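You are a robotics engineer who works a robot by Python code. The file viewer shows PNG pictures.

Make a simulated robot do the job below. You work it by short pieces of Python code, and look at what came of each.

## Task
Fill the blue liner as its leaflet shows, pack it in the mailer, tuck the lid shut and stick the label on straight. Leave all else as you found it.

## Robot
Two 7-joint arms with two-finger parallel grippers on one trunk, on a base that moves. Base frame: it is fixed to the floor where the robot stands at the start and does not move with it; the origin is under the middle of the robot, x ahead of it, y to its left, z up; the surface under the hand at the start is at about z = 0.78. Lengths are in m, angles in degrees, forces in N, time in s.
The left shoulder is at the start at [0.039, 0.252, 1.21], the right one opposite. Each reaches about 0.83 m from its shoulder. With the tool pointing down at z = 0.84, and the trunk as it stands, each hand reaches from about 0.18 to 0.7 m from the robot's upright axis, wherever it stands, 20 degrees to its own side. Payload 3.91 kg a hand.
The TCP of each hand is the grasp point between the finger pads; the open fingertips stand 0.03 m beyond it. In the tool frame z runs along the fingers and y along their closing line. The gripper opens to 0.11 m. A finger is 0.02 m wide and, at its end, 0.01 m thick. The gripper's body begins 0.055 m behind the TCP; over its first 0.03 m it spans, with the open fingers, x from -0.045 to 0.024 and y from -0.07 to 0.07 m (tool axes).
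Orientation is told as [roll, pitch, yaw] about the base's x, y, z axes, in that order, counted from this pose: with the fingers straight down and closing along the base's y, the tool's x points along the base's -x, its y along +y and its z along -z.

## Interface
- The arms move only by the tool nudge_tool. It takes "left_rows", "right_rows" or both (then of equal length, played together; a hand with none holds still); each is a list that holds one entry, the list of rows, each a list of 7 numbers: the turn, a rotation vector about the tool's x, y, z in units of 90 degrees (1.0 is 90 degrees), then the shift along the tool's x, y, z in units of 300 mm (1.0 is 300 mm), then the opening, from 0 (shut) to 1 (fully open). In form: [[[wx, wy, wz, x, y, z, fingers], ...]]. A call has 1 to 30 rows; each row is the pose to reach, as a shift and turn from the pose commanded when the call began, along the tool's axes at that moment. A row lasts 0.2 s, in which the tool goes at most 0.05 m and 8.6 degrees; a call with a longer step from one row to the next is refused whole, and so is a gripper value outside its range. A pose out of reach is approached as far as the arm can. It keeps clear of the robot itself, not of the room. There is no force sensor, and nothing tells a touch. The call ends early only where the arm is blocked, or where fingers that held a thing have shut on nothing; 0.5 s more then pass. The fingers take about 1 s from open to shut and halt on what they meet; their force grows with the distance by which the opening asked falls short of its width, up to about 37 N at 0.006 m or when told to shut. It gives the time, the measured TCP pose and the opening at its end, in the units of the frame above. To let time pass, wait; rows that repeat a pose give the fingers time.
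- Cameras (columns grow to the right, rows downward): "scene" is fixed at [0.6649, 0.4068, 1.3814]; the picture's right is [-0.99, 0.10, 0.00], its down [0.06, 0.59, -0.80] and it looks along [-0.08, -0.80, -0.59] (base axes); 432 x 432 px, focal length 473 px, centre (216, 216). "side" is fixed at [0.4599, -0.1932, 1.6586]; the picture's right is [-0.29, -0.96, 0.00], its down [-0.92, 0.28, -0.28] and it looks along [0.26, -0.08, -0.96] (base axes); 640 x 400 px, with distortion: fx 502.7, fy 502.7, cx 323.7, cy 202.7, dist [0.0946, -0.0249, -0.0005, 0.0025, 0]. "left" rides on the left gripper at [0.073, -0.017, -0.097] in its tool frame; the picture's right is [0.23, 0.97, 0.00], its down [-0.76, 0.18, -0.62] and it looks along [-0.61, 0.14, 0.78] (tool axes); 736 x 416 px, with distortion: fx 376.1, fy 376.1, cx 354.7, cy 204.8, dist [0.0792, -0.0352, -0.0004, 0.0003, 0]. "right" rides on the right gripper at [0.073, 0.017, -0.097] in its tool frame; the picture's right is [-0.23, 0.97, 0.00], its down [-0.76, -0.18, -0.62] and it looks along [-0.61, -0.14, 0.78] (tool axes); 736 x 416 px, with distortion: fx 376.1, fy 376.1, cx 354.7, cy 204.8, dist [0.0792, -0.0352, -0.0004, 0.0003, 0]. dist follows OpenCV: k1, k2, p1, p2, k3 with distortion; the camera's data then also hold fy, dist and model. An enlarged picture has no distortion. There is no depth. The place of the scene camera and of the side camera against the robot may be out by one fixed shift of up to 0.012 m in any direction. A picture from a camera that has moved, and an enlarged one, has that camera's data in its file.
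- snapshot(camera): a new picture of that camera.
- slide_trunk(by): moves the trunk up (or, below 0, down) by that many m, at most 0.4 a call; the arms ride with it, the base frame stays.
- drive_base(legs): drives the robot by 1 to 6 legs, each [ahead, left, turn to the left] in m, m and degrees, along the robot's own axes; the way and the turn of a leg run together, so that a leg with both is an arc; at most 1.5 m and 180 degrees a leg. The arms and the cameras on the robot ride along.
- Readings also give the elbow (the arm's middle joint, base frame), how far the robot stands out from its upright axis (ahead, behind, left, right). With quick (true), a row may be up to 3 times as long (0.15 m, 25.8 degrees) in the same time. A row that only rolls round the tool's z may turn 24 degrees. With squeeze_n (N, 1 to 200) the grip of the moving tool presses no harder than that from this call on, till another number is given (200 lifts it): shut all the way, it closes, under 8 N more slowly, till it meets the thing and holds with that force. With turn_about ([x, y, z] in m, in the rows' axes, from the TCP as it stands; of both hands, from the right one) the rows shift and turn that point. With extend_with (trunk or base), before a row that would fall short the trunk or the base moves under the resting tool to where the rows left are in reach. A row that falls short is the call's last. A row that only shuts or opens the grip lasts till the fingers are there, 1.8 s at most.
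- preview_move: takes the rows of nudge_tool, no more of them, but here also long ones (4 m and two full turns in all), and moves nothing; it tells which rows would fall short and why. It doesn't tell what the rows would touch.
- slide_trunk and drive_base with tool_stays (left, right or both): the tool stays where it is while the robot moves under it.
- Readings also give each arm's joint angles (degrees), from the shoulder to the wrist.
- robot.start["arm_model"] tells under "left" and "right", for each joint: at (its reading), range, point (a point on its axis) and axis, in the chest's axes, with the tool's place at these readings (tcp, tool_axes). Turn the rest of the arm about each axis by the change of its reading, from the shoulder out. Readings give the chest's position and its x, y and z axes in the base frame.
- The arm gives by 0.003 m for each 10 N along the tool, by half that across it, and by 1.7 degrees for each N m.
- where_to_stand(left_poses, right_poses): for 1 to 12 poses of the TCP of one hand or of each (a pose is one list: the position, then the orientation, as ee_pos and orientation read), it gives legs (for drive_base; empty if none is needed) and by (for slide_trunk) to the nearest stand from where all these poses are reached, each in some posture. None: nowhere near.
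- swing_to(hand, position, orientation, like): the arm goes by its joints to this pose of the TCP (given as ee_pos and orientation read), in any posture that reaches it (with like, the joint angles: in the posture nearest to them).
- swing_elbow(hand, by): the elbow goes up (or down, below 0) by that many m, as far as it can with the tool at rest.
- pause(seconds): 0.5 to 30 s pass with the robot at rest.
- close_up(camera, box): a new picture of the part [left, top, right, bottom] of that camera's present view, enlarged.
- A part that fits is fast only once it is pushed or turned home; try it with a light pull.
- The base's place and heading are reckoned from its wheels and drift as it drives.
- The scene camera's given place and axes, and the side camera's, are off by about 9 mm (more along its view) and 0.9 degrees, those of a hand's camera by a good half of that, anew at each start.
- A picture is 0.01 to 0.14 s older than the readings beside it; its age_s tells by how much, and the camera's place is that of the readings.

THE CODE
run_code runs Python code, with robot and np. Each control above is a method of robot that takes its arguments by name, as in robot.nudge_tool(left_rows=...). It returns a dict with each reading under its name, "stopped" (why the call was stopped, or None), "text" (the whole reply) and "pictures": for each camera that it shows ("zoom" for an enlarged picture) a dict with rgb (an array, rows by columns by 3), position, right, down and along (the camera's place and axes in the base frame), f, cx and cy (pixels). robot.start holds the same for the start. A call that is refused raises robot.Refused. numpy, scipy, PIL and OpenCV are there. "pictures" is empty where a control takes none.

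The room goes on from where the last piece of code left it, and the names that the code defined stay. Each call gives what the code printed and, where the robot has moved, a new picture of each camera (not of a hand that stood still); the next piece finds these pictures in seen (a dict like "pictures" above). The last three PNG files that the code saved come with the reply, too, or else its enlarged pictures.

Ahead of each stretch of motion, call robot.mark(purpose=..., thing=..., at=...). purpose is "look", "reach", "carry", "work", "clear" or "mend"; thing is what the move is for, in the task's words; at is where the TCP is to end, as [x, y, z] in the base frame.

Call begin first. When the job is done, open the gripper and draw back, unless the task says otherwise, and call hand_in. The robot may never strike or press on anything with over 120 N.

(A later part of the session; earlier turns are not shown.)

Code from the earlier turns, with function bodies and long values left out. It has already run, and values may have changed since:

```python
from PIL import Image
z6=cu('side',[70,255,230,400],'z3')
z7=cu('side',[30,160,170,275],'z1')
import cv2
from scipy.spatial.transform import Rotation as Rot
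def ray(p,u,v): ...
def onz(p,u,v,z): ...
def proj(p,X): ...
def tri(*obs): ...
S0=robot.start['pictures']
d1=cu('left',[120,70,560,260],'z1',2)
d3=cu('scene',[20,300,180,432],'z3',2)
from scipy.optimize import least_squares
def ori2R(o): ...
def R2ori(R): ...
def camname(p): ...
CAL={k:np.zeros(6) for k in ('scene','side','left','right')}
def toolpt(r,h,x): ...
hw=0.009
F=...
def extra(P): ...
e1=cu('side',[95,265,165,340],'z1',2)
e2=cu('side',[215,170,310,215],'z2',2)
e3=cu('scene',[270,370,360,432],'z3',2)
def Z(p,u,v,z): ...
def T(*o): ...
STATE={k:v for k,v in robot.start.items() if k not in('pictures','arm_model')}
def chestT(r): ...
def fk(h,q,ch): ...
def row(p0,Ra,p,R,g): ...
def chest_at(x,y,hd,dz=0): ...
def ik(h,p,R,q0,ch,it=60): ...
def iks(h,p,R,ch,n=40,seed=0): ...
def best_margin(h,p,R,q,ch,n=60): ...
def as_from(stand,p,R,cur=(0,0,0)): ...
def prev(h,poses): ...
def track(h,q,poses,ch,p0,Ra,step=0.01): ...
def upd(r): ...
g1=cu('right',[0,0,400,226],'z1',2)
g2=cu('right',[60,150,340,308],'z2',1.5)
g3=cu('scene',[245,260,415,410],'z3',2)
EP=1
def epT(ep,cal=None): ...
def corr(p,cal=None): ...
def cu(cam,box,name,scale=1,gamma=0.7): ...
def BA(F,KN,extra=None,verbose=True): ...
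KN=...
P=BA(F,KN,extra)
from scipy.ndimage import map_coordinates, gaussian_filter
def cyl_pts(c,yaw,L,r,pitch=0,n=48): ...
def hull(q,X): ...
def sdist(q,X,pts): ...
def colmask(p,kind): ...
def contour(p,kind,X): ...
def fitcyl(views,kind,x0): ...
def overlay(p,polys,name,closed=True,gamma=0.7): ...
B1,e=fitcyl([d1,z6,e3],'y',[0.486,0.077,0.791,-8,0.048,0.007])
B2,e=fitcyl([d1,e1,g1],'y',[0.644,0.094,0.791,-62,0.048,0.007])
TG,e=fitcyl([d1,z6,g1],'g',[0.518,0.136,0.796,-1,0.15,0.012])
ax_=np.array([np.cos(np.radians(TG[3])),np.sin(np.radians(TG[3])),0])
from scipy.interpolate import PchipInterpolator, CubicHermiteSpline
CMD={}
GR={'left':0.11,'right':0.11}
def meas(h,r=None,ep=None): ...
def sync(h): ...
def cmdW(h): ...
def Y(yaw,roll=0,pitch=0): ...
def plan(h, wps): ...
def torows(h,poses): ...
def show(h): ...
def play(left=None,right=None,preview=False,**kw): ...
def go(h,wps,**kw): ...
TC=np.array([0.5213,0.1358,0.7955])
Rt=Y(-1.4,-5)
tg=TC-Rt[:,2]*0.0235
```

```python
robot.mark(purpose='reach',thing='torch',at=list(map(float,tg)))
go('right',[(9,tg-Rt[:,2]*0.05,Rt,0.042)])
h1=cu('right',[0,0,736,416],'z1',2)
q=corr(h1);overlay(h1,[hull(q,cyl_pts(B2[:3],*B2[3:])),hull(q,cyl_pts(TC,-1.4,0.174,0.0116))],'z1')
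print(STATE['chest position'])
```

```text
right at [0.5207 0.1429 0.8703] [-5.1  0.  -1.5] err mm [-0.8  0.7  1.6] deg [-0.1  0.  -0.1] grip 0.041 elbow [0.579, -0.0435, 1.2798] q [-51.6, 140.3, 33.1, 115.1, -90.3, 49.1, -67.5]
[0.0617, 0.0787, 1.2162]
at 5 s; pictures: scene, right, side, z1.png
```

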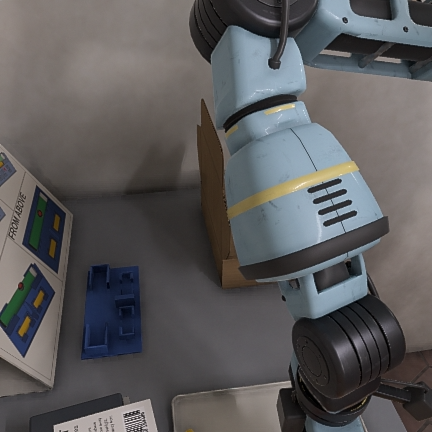

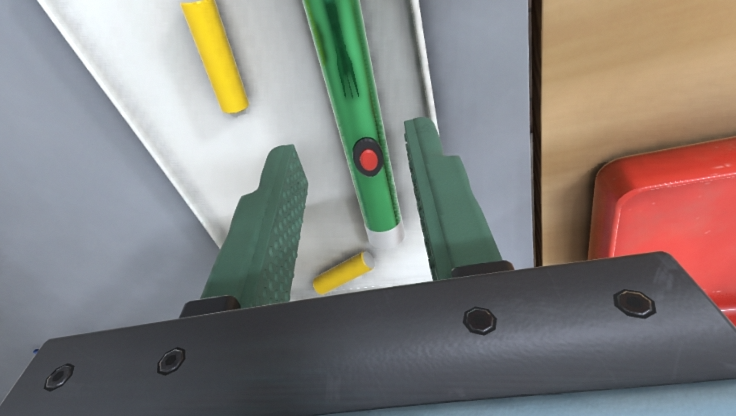

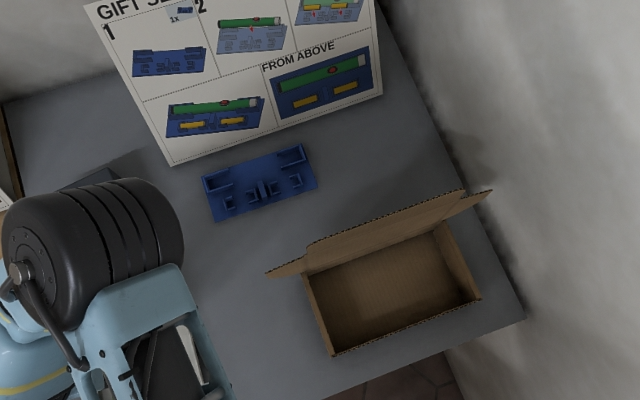

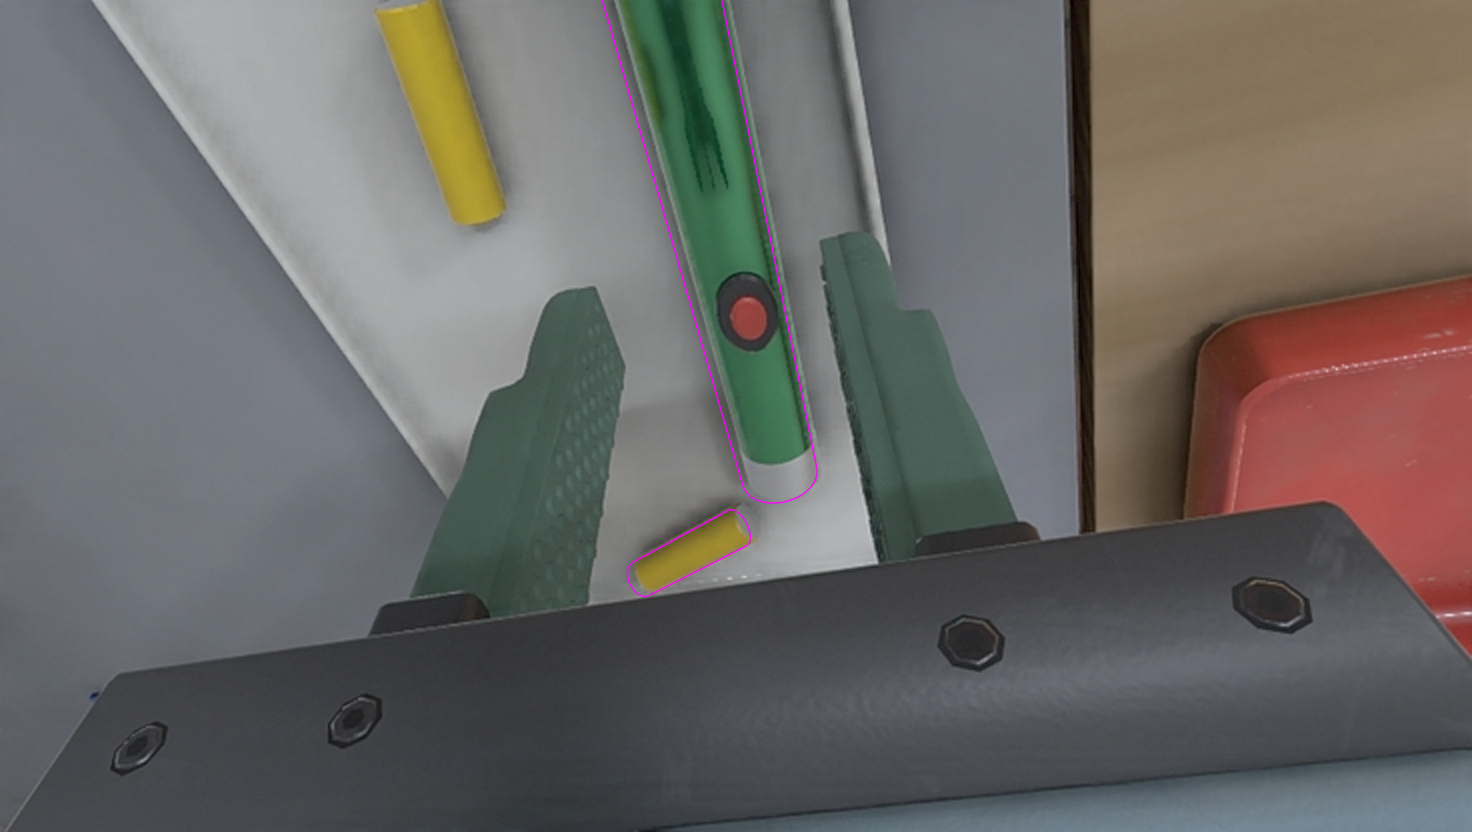

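```python
def trim(h,k=0.4):
    p,R=CMD[h];CMD[h]=(p+k*(np.array(STATE[h+'_ee_pos'])-p),Rot.from_rotvec(k*Rot.from_matrix(ori2R(STATE[h+'_orientation'])@R.T).as_rotvec()).as_matrix()@R)
_,_,pts,_=fk('right',STATE['right_joint angles'],chestT(STATE));t,E=epT(1);pts=pts@E.T+t
qs=corr(S0['scene'])
for s in(0,.06,.09,.12,.15,.2,.25,.309):
    X=pts[5]+(pts[3]-pts[5])*s/.309;print(s,proj(qs,X).round(),'mm/px',((X-qs['position'])@qs['along'])/.473)
trim('right',0.5)
go('right',[(5,tg,Rt,0.042),(1,None,None,0.0)],squeeze_n=20)
h2=cu('right',[0,0,736,416],'z1',2)
q=corr(h2);overlay(h2,[hull(q,cyl_pts(TC,-1.4,0.174,0.0116))],'z1')
```

```text
0 [347. 345.] mm/px 0.8316185348289263
0.06 [327. 274.] mm/px 0.8441159607821941
0.09 [317. 240.] mm/px 0.8503646737588281
0.12 [308. 206.] mm/px 0.8566133867354618
0.15 [298. 173.] mm/px 0.8628620997120957
0.2 [283. 118.] mm/px 0.8732766213398188
0.25 [268.  65.] mm/px 0.8836911429675418
0.309 [250.   4.] mm/px 0.8959802784882551
right at [0.5213 0.1413 0.818 ] [-5.   0.  -1.3] err mm [-0.   3.4 -0.9] deg [-0.   0.   0.1] grip 0.0219 elbow [0.5786, -0.025, 1.2451] q [-59.0, 143.0, 32.0, 110.1, -94.9, 44.2, -65.4]
at 8 s; pictures: scene, right, side, z1.png
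```

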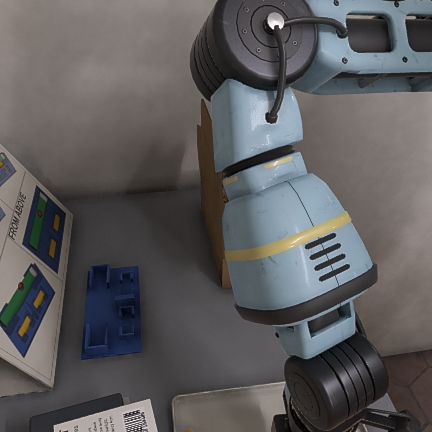

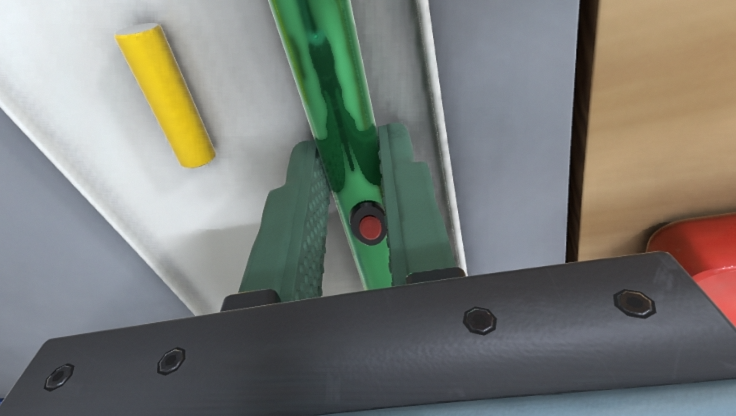

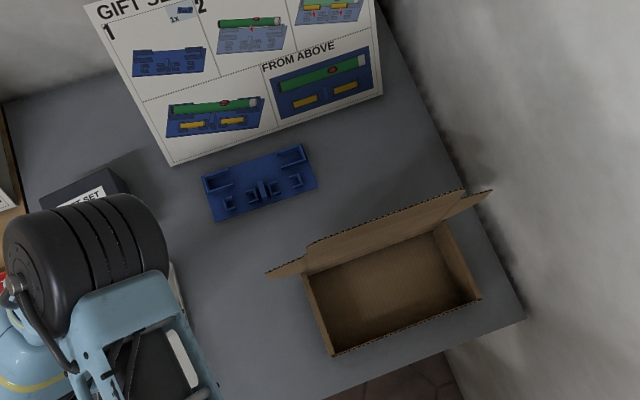

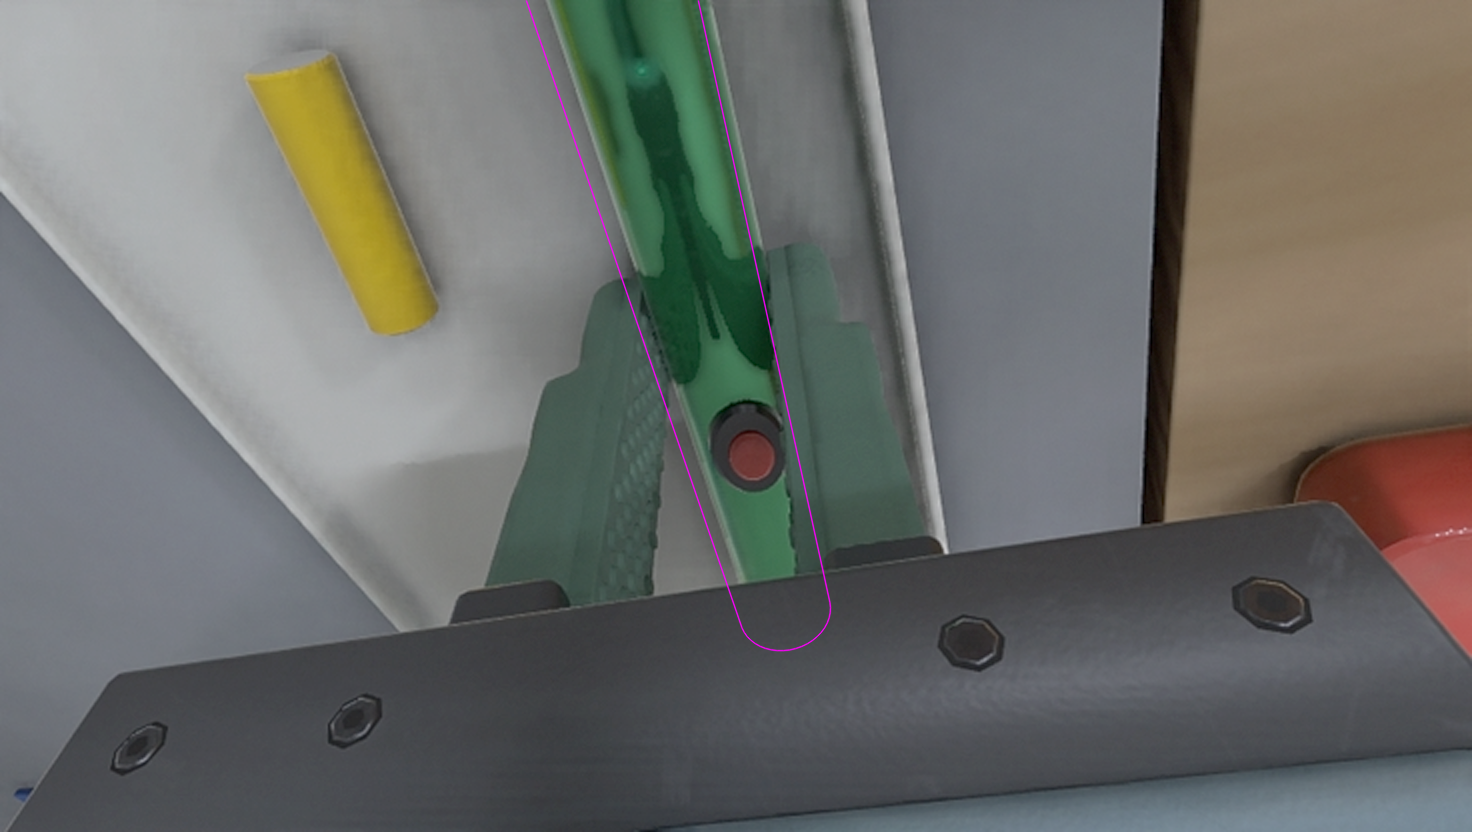

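```python
for s in (h1['st'],h2['st']):
    print(s['left_ee_pos'],s['left_elbow'],s['robot x, y, heading'],s['chest position'],s['right_ee_pos'])
    cp,cR=chestT(s);print(' fk',fk('right',s['right_joint angles'],(np.array([0.0617,0.0766,1.2171]),cR))[0])
print(CMD['right'][0])
A0=np.array([S0['right'][k] for k in('right','down','along')]).T
HC={}
for h in('left','right'):
    R=ori2R(robot.start[h+'_orientation']);HC[h]=(R.T@(S0[h]['position']-robot.start[h+'_ee_pos']),R.T@np.array([S0[h][k] for k in('right','down','along')]).T);print(HC[h][0])
for p in(h1,h2):
    R=ori2R(p['st']['right_orientation']);print(R.T@(p['position']-p['st']['right_ee_pos']))
def fitxy(p,kind,b,free=(0,1,3)):
    q=corr(p);c=contour(p,kind,np.array(b[:3]));free=list(free)
    def res(x):
        bb=np.array(b,float);bb[free]=x;return sdist(q,cyl_pts(bb[:3],*bb[3:]),c)/q['f']*((bb[:3]-q['position'])@q['along'])*1000
    s=least_squares(res,np.array(b)[free],loss='cauchy',f_scale=0.6,x_scale=np.array([.001,.001,.001,1,.001,.001])[free]);return s.x,np.median(np.abs(s.fun))
for p in(z6,e3,d1,h1,h2): print(fitxy(p,'y',[0.4865,0.0769,0.791,-7,0.0485,0.007]))
```

```text
[0.3117, 0.4068, 1.0256] [0.0508, 0.5523, 1.2932] [0.0502, 0.0617, 45.5] [0.0617, 0.0787, 1.2162] [0.519, 0.1484, 0.8706]
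 fk [0.5186 0.1475 0.8706]
[0.3117, 0.4067, 1.0256] [0.0508, 0.5523, 1.2932] [0.0502, 0.0617, 45.5] [0.0616, 0.0787, 1.2162] [0.5197, 0.1468, 0.8183]
 fk [0.5204 0.1454 0.8198]
[0.5198 0.1434 0.8192]
[ 0.0719 -0.0187 -0.0987]
[ 0.073   0.0172 -0.0976]
[ 0.0732  0.0178 -0.0975]
[ 0.0723  0.0162 -0.0987]
(array([ 0.4857,  0.0764, -7.1246]), np.float64(0.3278657380423735))
(array([ 0.4862,  0.0775, -6.7674]), np.float64(0.29424423556967283))
(array([ 0.4865,  0.0768, -7.1396]), np.float64(0.31531218956482565))
(array([ 0.4866,  0.0797, -7.1108]), np.float64(0.44918018572400864))
(array([ 0.4866,  0.0791, -6.8361]), np.float64(0.4955779233555439))
at 8 s; pictures: none, as the robot has not moved
```

```python
CAL['ep2']=CAL['ep1'].copy();CAL['ep2'][1]-=0.0025;EP=2
h1['ep']=h2['ep']=2
HC['right']=(np.array([0.0729,0.0171,-0.0975]),HC['right'][1]);HC['left']=(np.array([0.0729,-0.0171,-0.0975]),HC['left'][1])
def toolcam(p,world=True):
    h=p['cam'];A=np.array([p[k] for k in('right','down','along')]).T
    U,_,Vt=np.linalg.svd(A@HC[h][1].T);R=U@Vt;x=p['position']-R@HC[h][0]
    if not world: return x,R
    t,E=epT(p['ep']);return E@x+t,E@R
print(toolcam(h2)[0],cmdW('right')[0])
CMD['right']=(CMD['right'][0]+[0,0.002,0],CMD['right'][1])
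LID=np.array([[0.5775+0.058*(-0.2-y),y,z] for y in np.arange(-0.2,-0.43,-0.01) for z in(1.04,1.0)]+[[0.575,y,0.965] for y in(-0.142,-0.16,-0.18)])
def chestW():
    t,E=epT(EP);cp,cR=chestT(STATE);return E@cp+t,E@cR
def wallgap(X): return X[1]-(-0.567+0.058*X[0])
def check(h,poses,obs=None,all=False):
    obs=LID if obs is None else obs
    ch=chestW();p0,Ra=cmdW(h);out=track(h,STATE[h+'_joint angles'],[(p,R) for p,R,g in poses],ch,p0,Ra);cs=[];ws=[]
    for q,e,pts in out:
        c=min(np.linalg.norm(obs-(pts[5]+(pts[3]-pts[5])*s/.309),axis=1).min()-r for s,r in[(0,.055),(.08,.068),(.12,.058),(.16,.045),(.2,.042),(.25,.05),(.309,.075)])
        cs.append(c);ws.append(min(wallgap(pts[3])-.08,wallgap(pts[5]+(pts[3]-pts[5])*.25)-.068,wallgap(pts[5])-.055))
        if all: print(q.round(),round(e,3),pts[3].round(2),round(c,3),round(ws[-1],3))
    print('min lid gap',round(min(cs),3),'wall gap',round(min(ws),3),'max err',round(max(o[1] for o in out),4),'end q',q.round(),'elbow',pts[3])
SL=np.mean([P[n] for n in('tL1','tL2','tR1','tR2')],0);print(SL)
ps=plan('right',[(3,[0.525,0.135,0.875],Y(-4,-3),None),(7,[0.64,0.0,0.925],Y(-45),None),(8,[SL[0],SL[1],0.852],Y(-87.3),None)])
check('right',ps)
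robot.mark(purpose='carry',thing='torch',at=[float(SL[0]),float(SL[1]),0.818])
play(right=ps)
i1=cu('right',[0,0,736,416],'z1',2)
i2=cu('scene',[60,235,180,375],'z2',2)
```

```text
[0.5218 0.1377 0.8193] [0.5214 0.1353 0.8189]
[ 0.787  -0.1625  0.7986]
min lid gap 0.07 wall gap 0.177 max err 0.0 end q [-50. 106.  22.  68. -61.  51. -69.] elbow [ 0.5495 -0.2393  1.2237]
right at [ 0.7897 -0.1643  0.8515] [ -0.    0.1 -87.1] err mm [ 2.8 -1.7 -0.5] deg [0.1 0.  0.2] grip 0.0219 elbow [0.5568, -0.2298, 1.2251] q [-48.6, 106.6, 20.4, 67.1, -59.9, 50.9, -69.8]
at 12 s; pictures: scene, right, side, z1.png, z2.png
```

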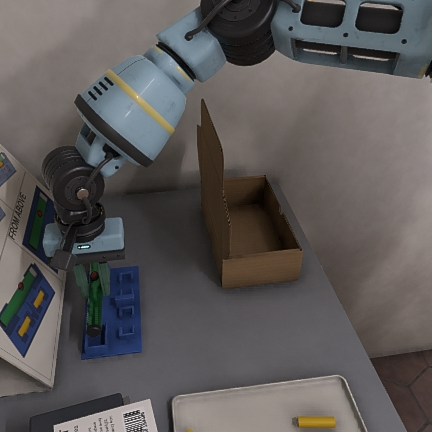

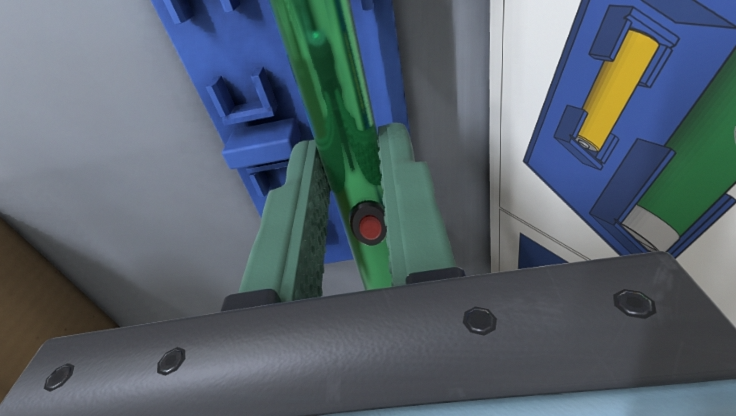

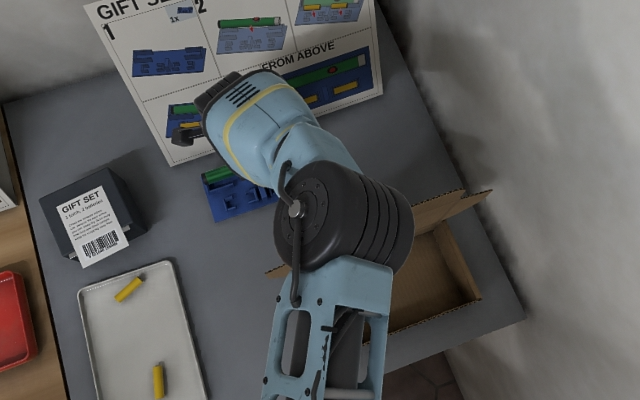

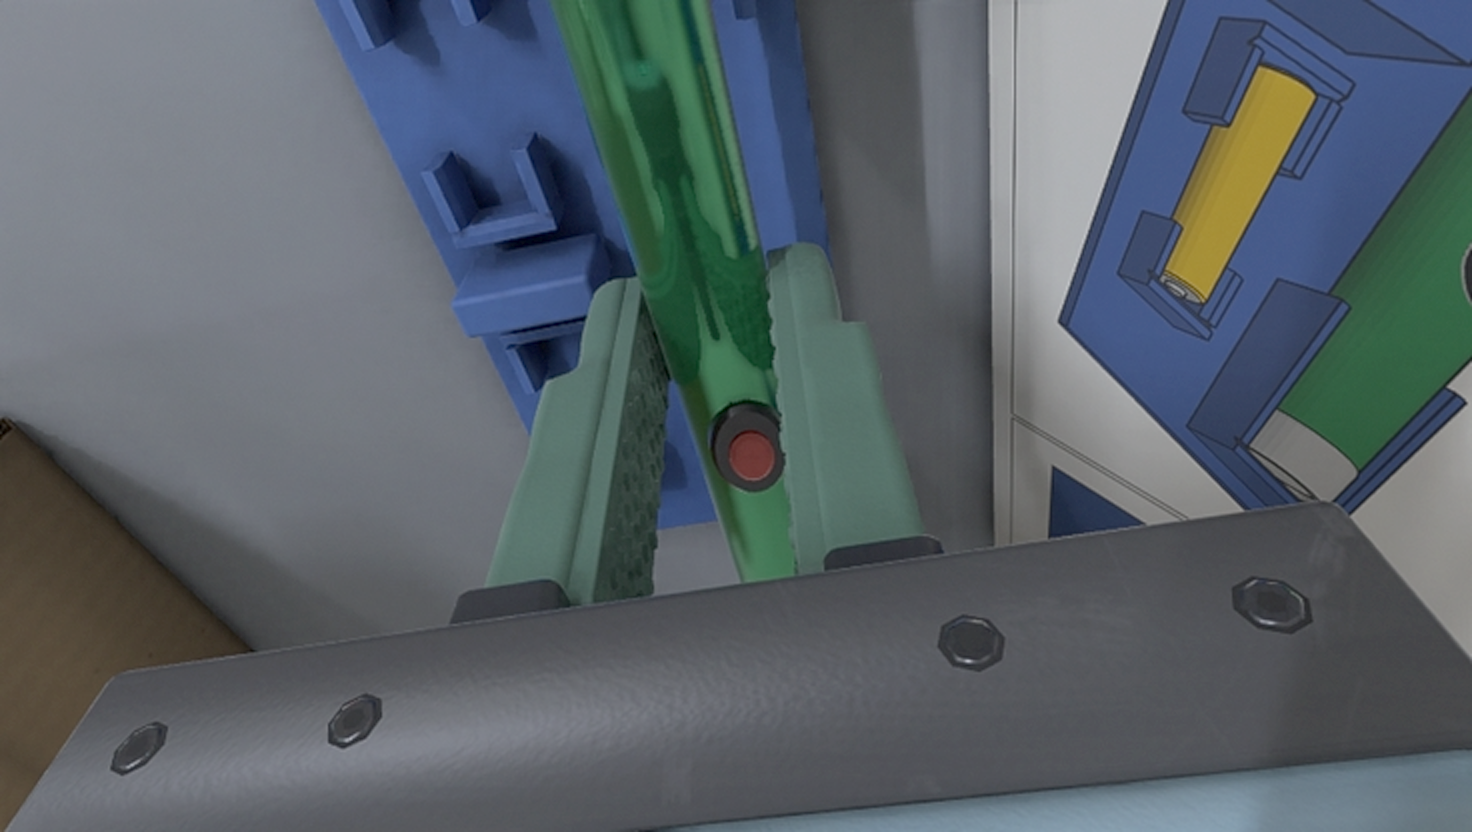

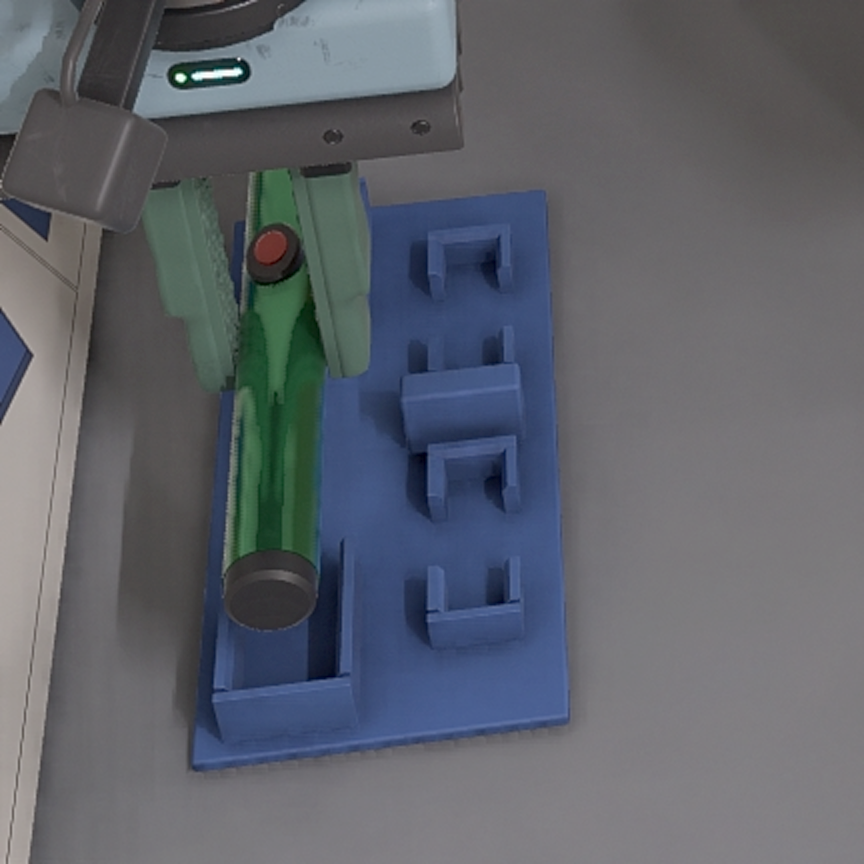

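```python
i3=cu('side',[192,150,292,225],'z3',2)
print('tool by cam',toolcam(i1)[0],'cmd',cmdW('right')[0])
lf={k:Z(e2,u,v,.7934) for k,(u,v) in {'L_in_far':(529,338),'L_in_near':(583,497),'Lb_far':(402,381),'Lb_near':(454,540),'R_in_near':(756,436),'R_in_far':(701,278),'L_out_far':(96,486),'L_out_near':(148,645),'R_out_far':(1127,134),'R_out_near':(1183,288)}.items()}
for k,uv in [('L_in_far',(556,230)),('L_in_near',(458,249)),('Lb_near',(421,173))]: print(k,lf[k],Z(i1,*uv,.7934)-lf[k])
c=np.array([0.7885,-0.1635,0.829])
for p,n in((i2,'z2'),(i3,'z3')):
    overlay(p,[hull(corr(p),cyl_pts(c,-87.3,0.174,0.0116))],n)
print(Z(i2,270,598,.829))
```

```text
tool by cam [ 0.7886 -0.1645  0.8512] cmd [ 0.787  -0.1625  0.852 ]
L_in_far [ 0.7525 -0.1521  0.7934] [ 0.0021 -0.0037  0.    ]
L_in_near [ 0.7293 -0.1532  0.7934] [ 0.0027 -0.0033  0.    ]
Lb_near [ 0.7286 -0.1355  0.7934] [ 0.0024 -0.0034  0.    ]
[ 0.7816 -0.0739  0.829 ]
at 12 s; pictures: z2.png, z3.png
```

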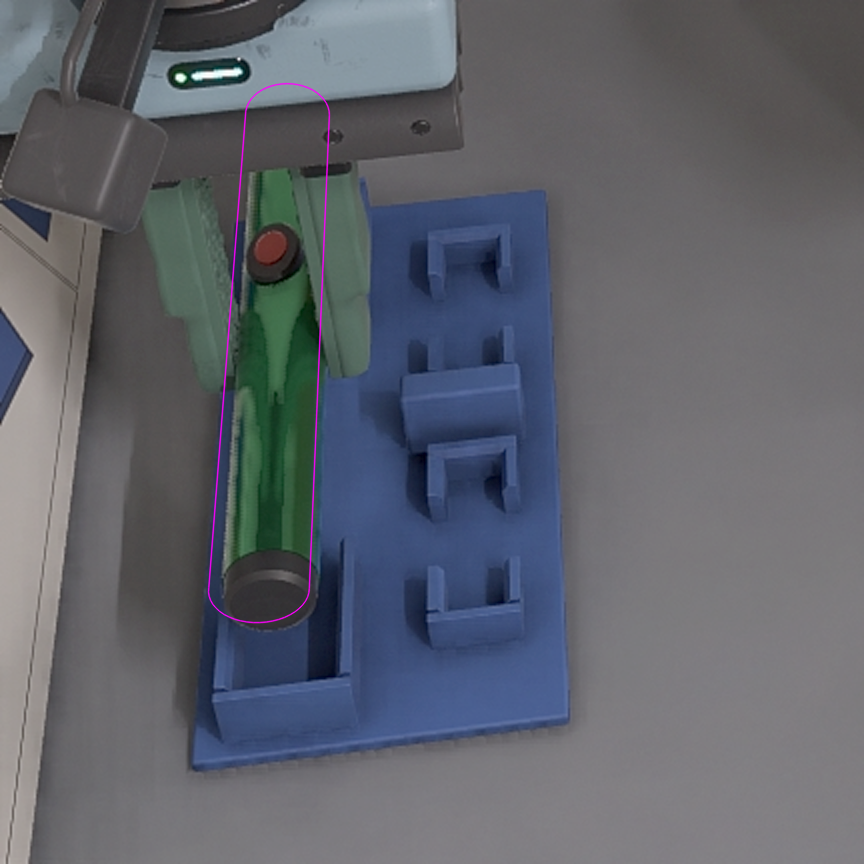

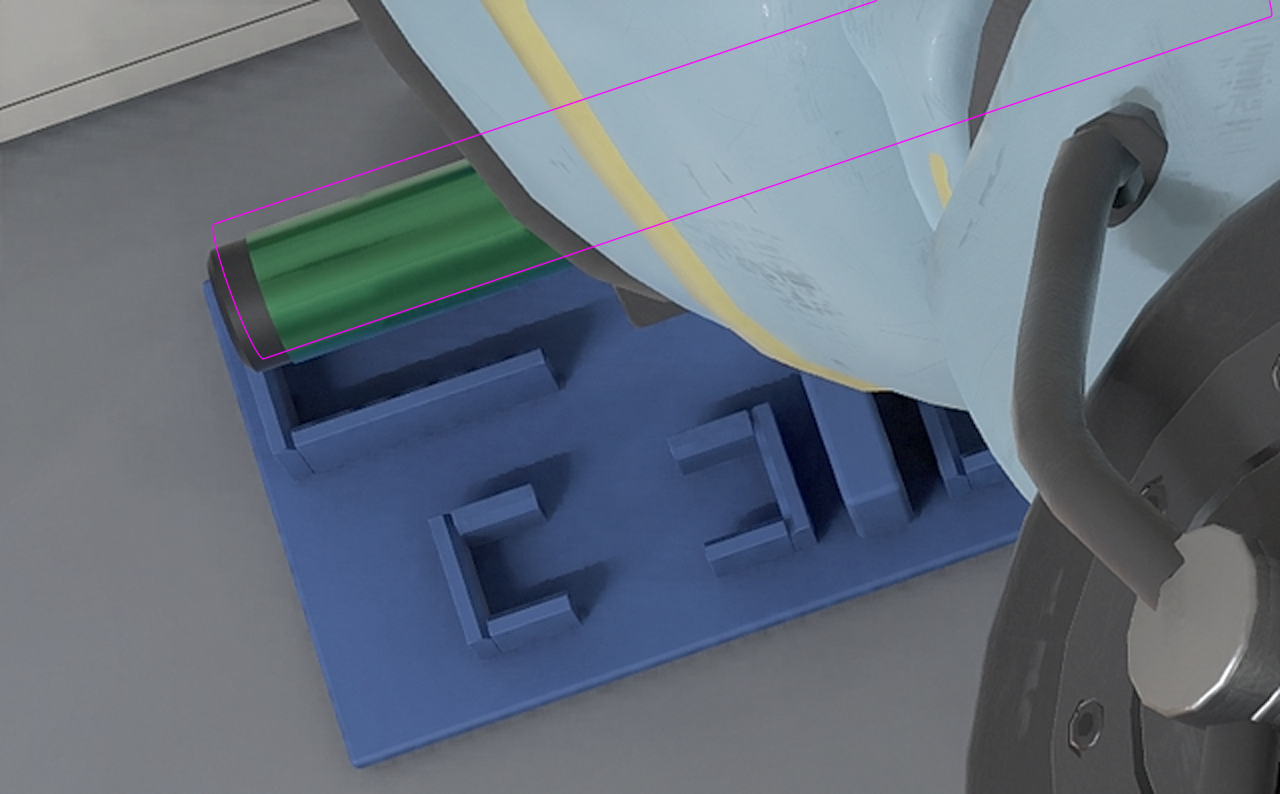

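```python
OFF=np.array([0.0011,-0.0011,0])
tp=np.array([SL[0],SL[1],0.8180])+OFF
go('right',[(2,tp+[0,0,0.018],None,None),(4,tp,None,None)])
j1=cu('scene',[60,235,180,375],'z2',2)
j2=cu('side',[192,150,292,225],'z3',2)
print(Z(j1,0,0,.8),toolcam(cu('right',[0,0,736,416],'z1',1.5))[0])
```

```text
right at [ 0.7909 -0.1638  0.8188] [  0.1   0.1 -87.1] err mm [ 2.9 -0.2  0.8] deg [ 0.1 -0.1  0.2] grip 0.0219 elbow [0.5661, -0.206, 1.2098] q [-61.2, 111.1, 23.4, 61.3, -50.1, 45.8, -75.4]
[ 0.8942 -0.3504  0.8   ] [ 0.7913 -0.1639  0.8191]
at 13 s; pictures: scene, right, side, z2.png, z3.png, z1.png
```

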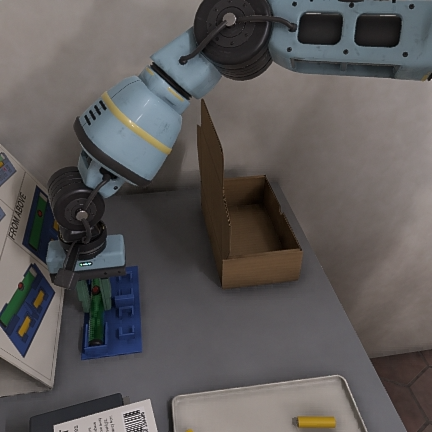

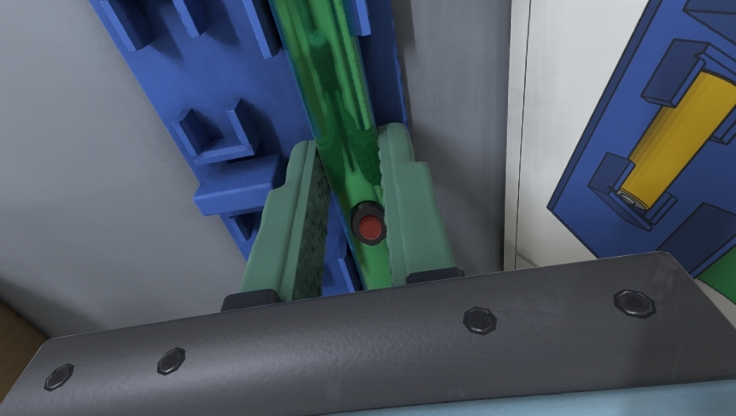

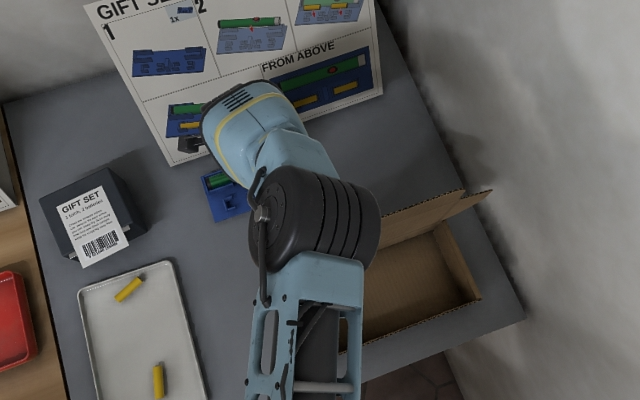

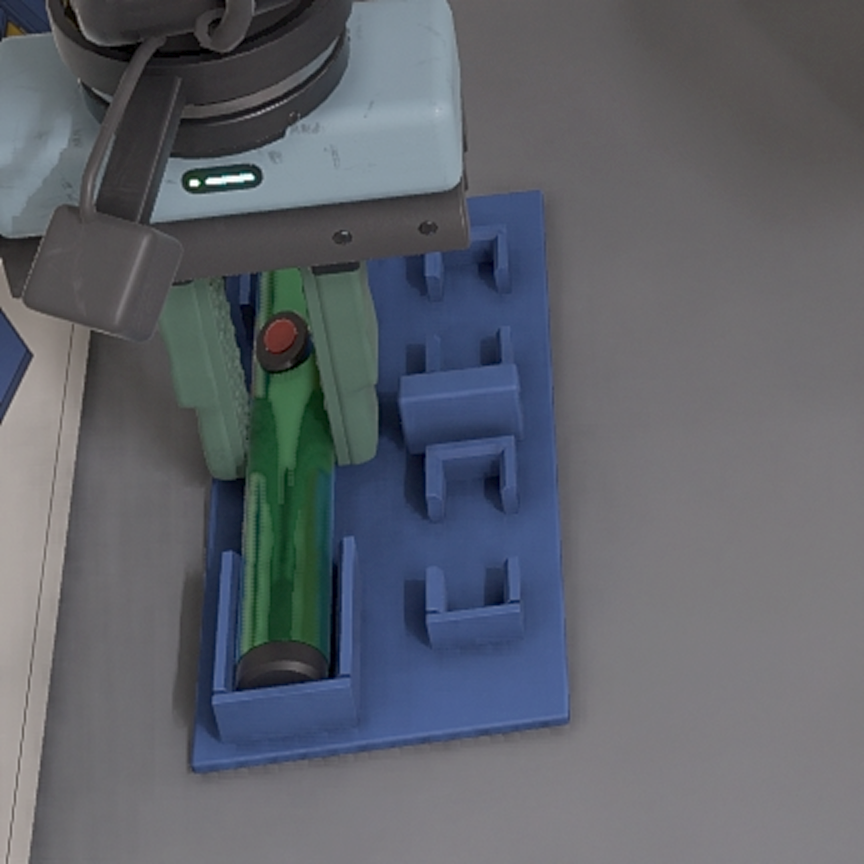

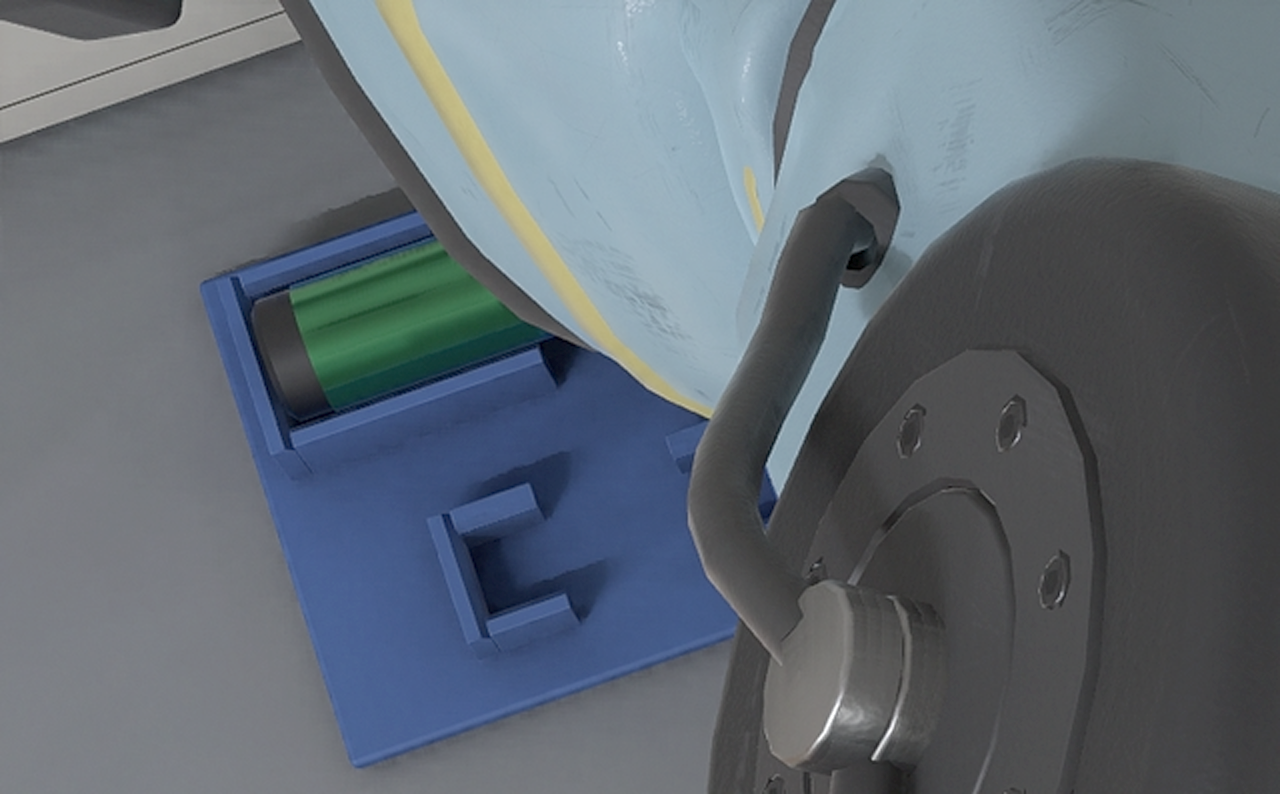

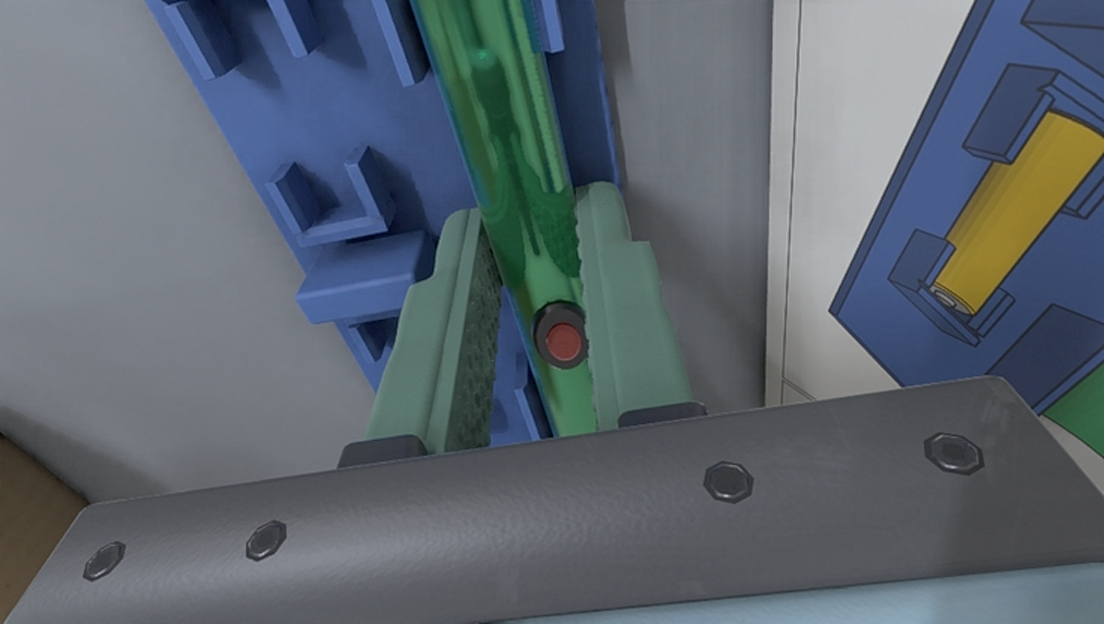

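```python
for p in(e1,g1,d1,h1): print(fitxy(p,'y',[0.6442,0.0935,0.7912,-62.5,0.048,0.0068]))
b2=np.array([0.6440,0.0935,0.816])
robot.mark(purpose='clear',thing='torch',at=[float(tp[0]),float(tp[1]),0.87])
go('right',[(1,None,None,0.029)])
ps=plan('right',[(3,tp+[-0.002,0.003,0.052],None,0.029),(5,[0.675,-0.03,0.905],Y(-72),0.026),(6,b2+[0,0,0.035],Y(-62.5),0.023)])
check('right',ps)
robot.mark(purpose='reach',thing='battery',at=list(map(float,b2)))
play(right=ps)
k1=cu('right',[168,0,568,226],'z1',2)
print(toolcam(k1)[0],cmdW('right')[0],fitxy(k1,'y',[0.6442,0.0935,0.7912,-62.5,0.048,0.0068]))
k2=cu('scene',[60,235,180,375],'z2',2)
k3=cu('side',[190,125,330,230],'z3',2)
```

```text
(array([  0.6438,   0.0945, -62.4908]), np.float64(0.08646645673319309))
(array([  0.6449,   0.094 , -62.5654]), np.float64(0.29222528795127434))
(array([  0.6452,   0.093 , -62.5016]), np.float64(0.2431316522285355))
(array([  0.6424,   0.0956, -63.1395]), np.float64(0.5635971605986716))
right at [ 0.7913 -0.1649  0.8174] [ -0.    0.1 -87.1] err mm [ 3.2 -1.3 -0.6] deg [0.1 0.  0.2] grip 0.0288 elbow [0.5639, -0.2039, 1.2077] q [-61.3, 111.1, 23.3, 61.5, -50.1, 45.6, -75.3]
min lid gap 0.078 wall gap 0.191 max err 0.0002 end q [-50. 132.  24.  98. -77.  40. -37.] elbow [ 0.5811 -0.1002  1.2728]
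right at [0.6449 0.091  0.8515] [ -0.   -0.  -62.4] err mm [ 0.9 -2.5  0.5] deg [-0.   0.   0.1] grip 0.0226 elbow [0.5798, -0.0903, 1.2715] q [-49.7, 132.4, 22.7, 98.3, -76.4, 39.4, -38.2]
[0.6448 0.0904 0.851 ] [0.644  0.0935 0.851 ] (array([  0.646 ,   0.0941, -62.6721]), np.float64(0.26795519357900704))
at 17 s; pictures: scene, right, side, z1.png, z2.png, z3.png
```

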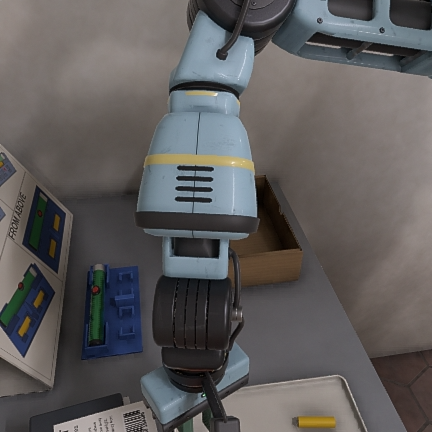

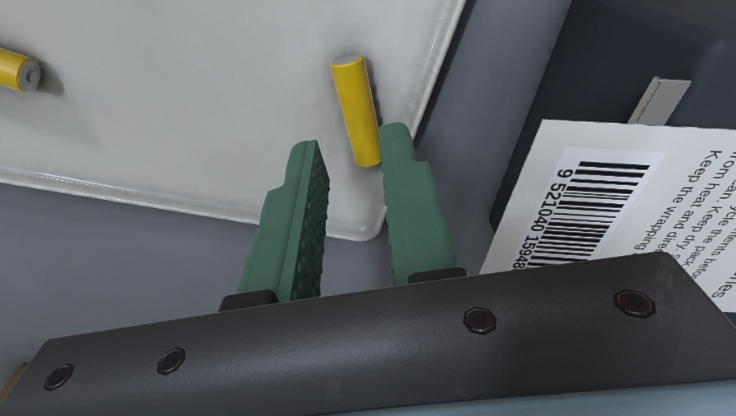

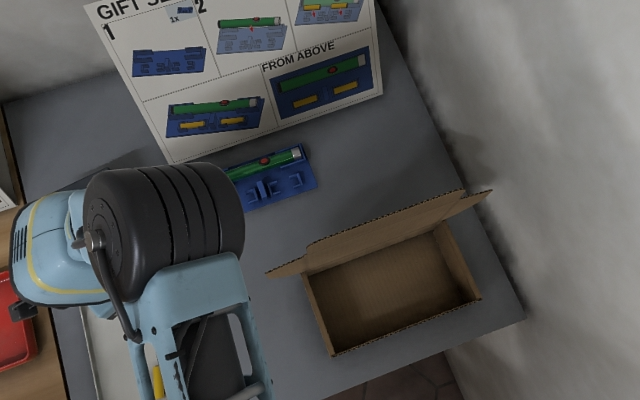

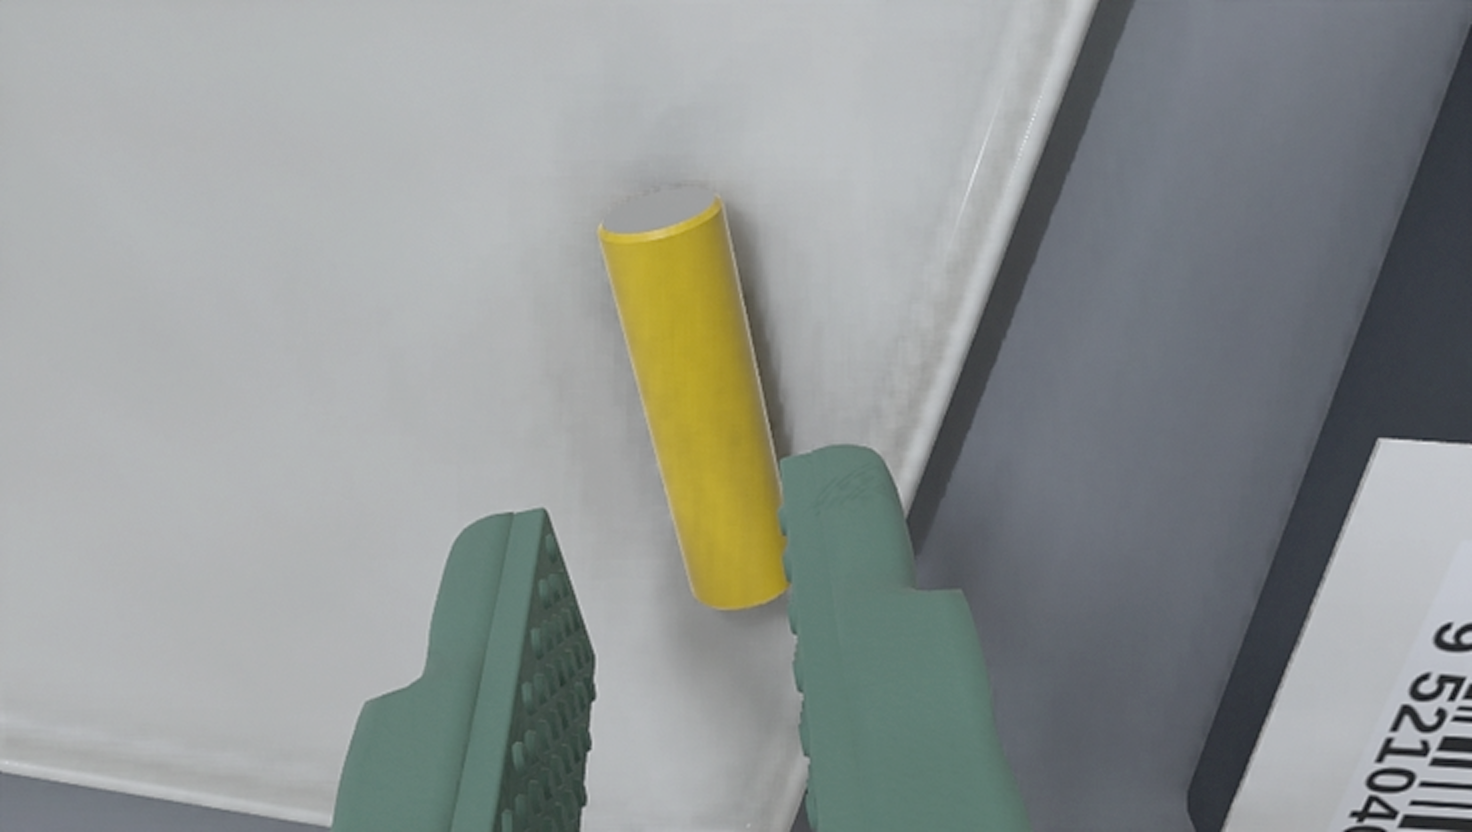

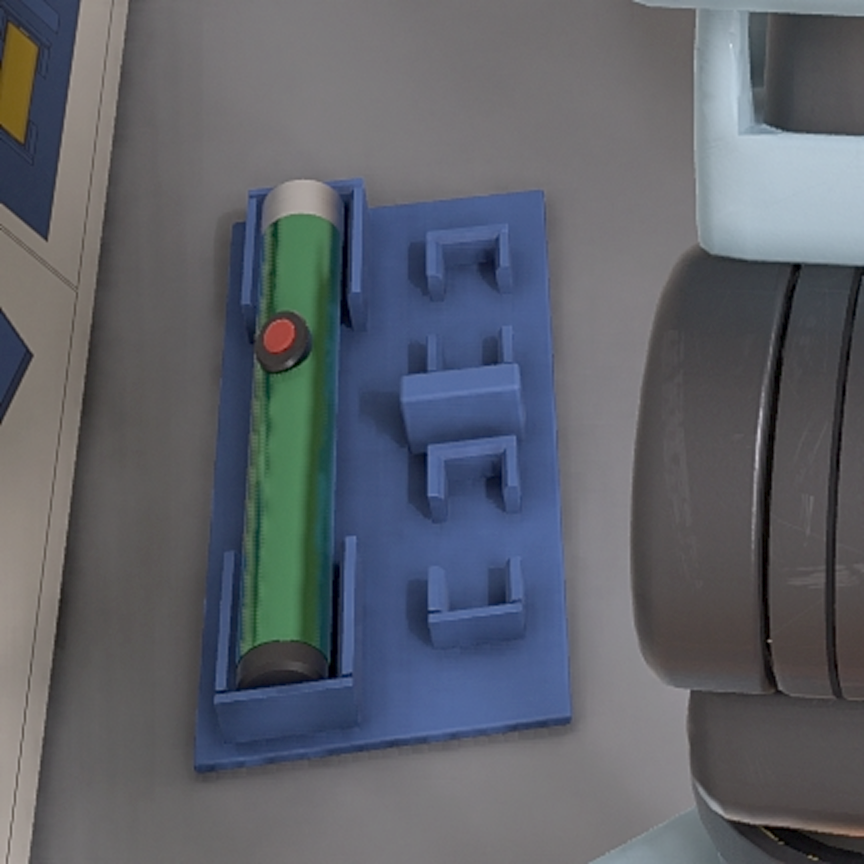

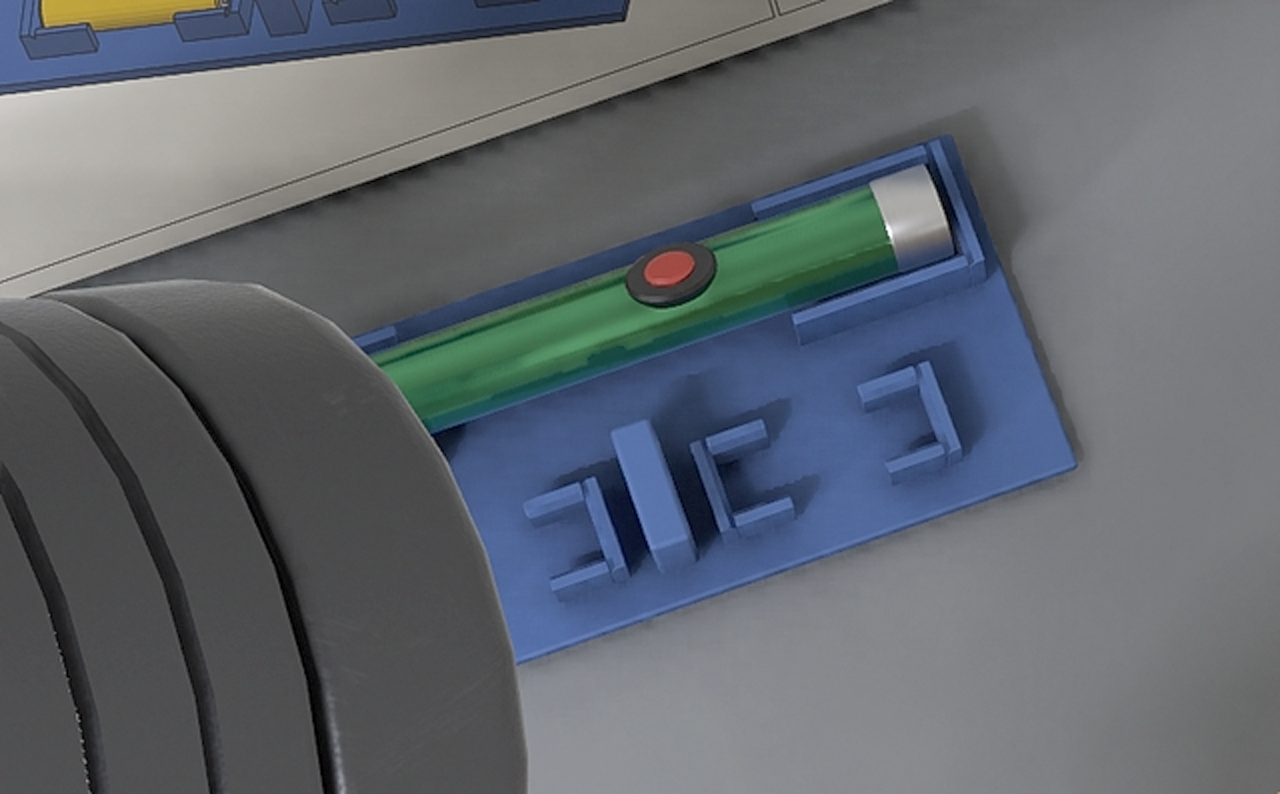

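```python
def intool(p,X):
    x,R=toolcam(p);return R.T@(np.array(X)-x)
print(intool(k1,Z(k1,598,231,.7912)),intool(k1,Z(k1,722,201,.7912)),intool(k1,Z(k1,662,232,.7978)),intool(k1,Z(k1,738,608,.798)))
print('rim',[ (Z(k1,u,v,.791),intool(k1,Z(k1,u,v,.791))) for u,v in[(1000,215),(905,440)]])
q=corr(k1);overlay(k1,[hull(q,cyl_pts(np.array([0.646,0.0941,0.7912]),-62.67,0.048,0.007))],'z1')
```

```text
[ 0.0257 -0.0038  0.0597] [0.0258 0.01   0.0597] [0.0261 0.0036 0.0531] [-0.0211  0.002   0.053 ]
rim [(array([0.6712, 0.124 , 0.791 ]), array([0.0177, 0.0391, 0.0598])), (array([0.6704, 0.0963, 0.791 ]), array([-0.0065,  0.0257,  0.0599]))]
at 17 s; pictures: z1.png
```

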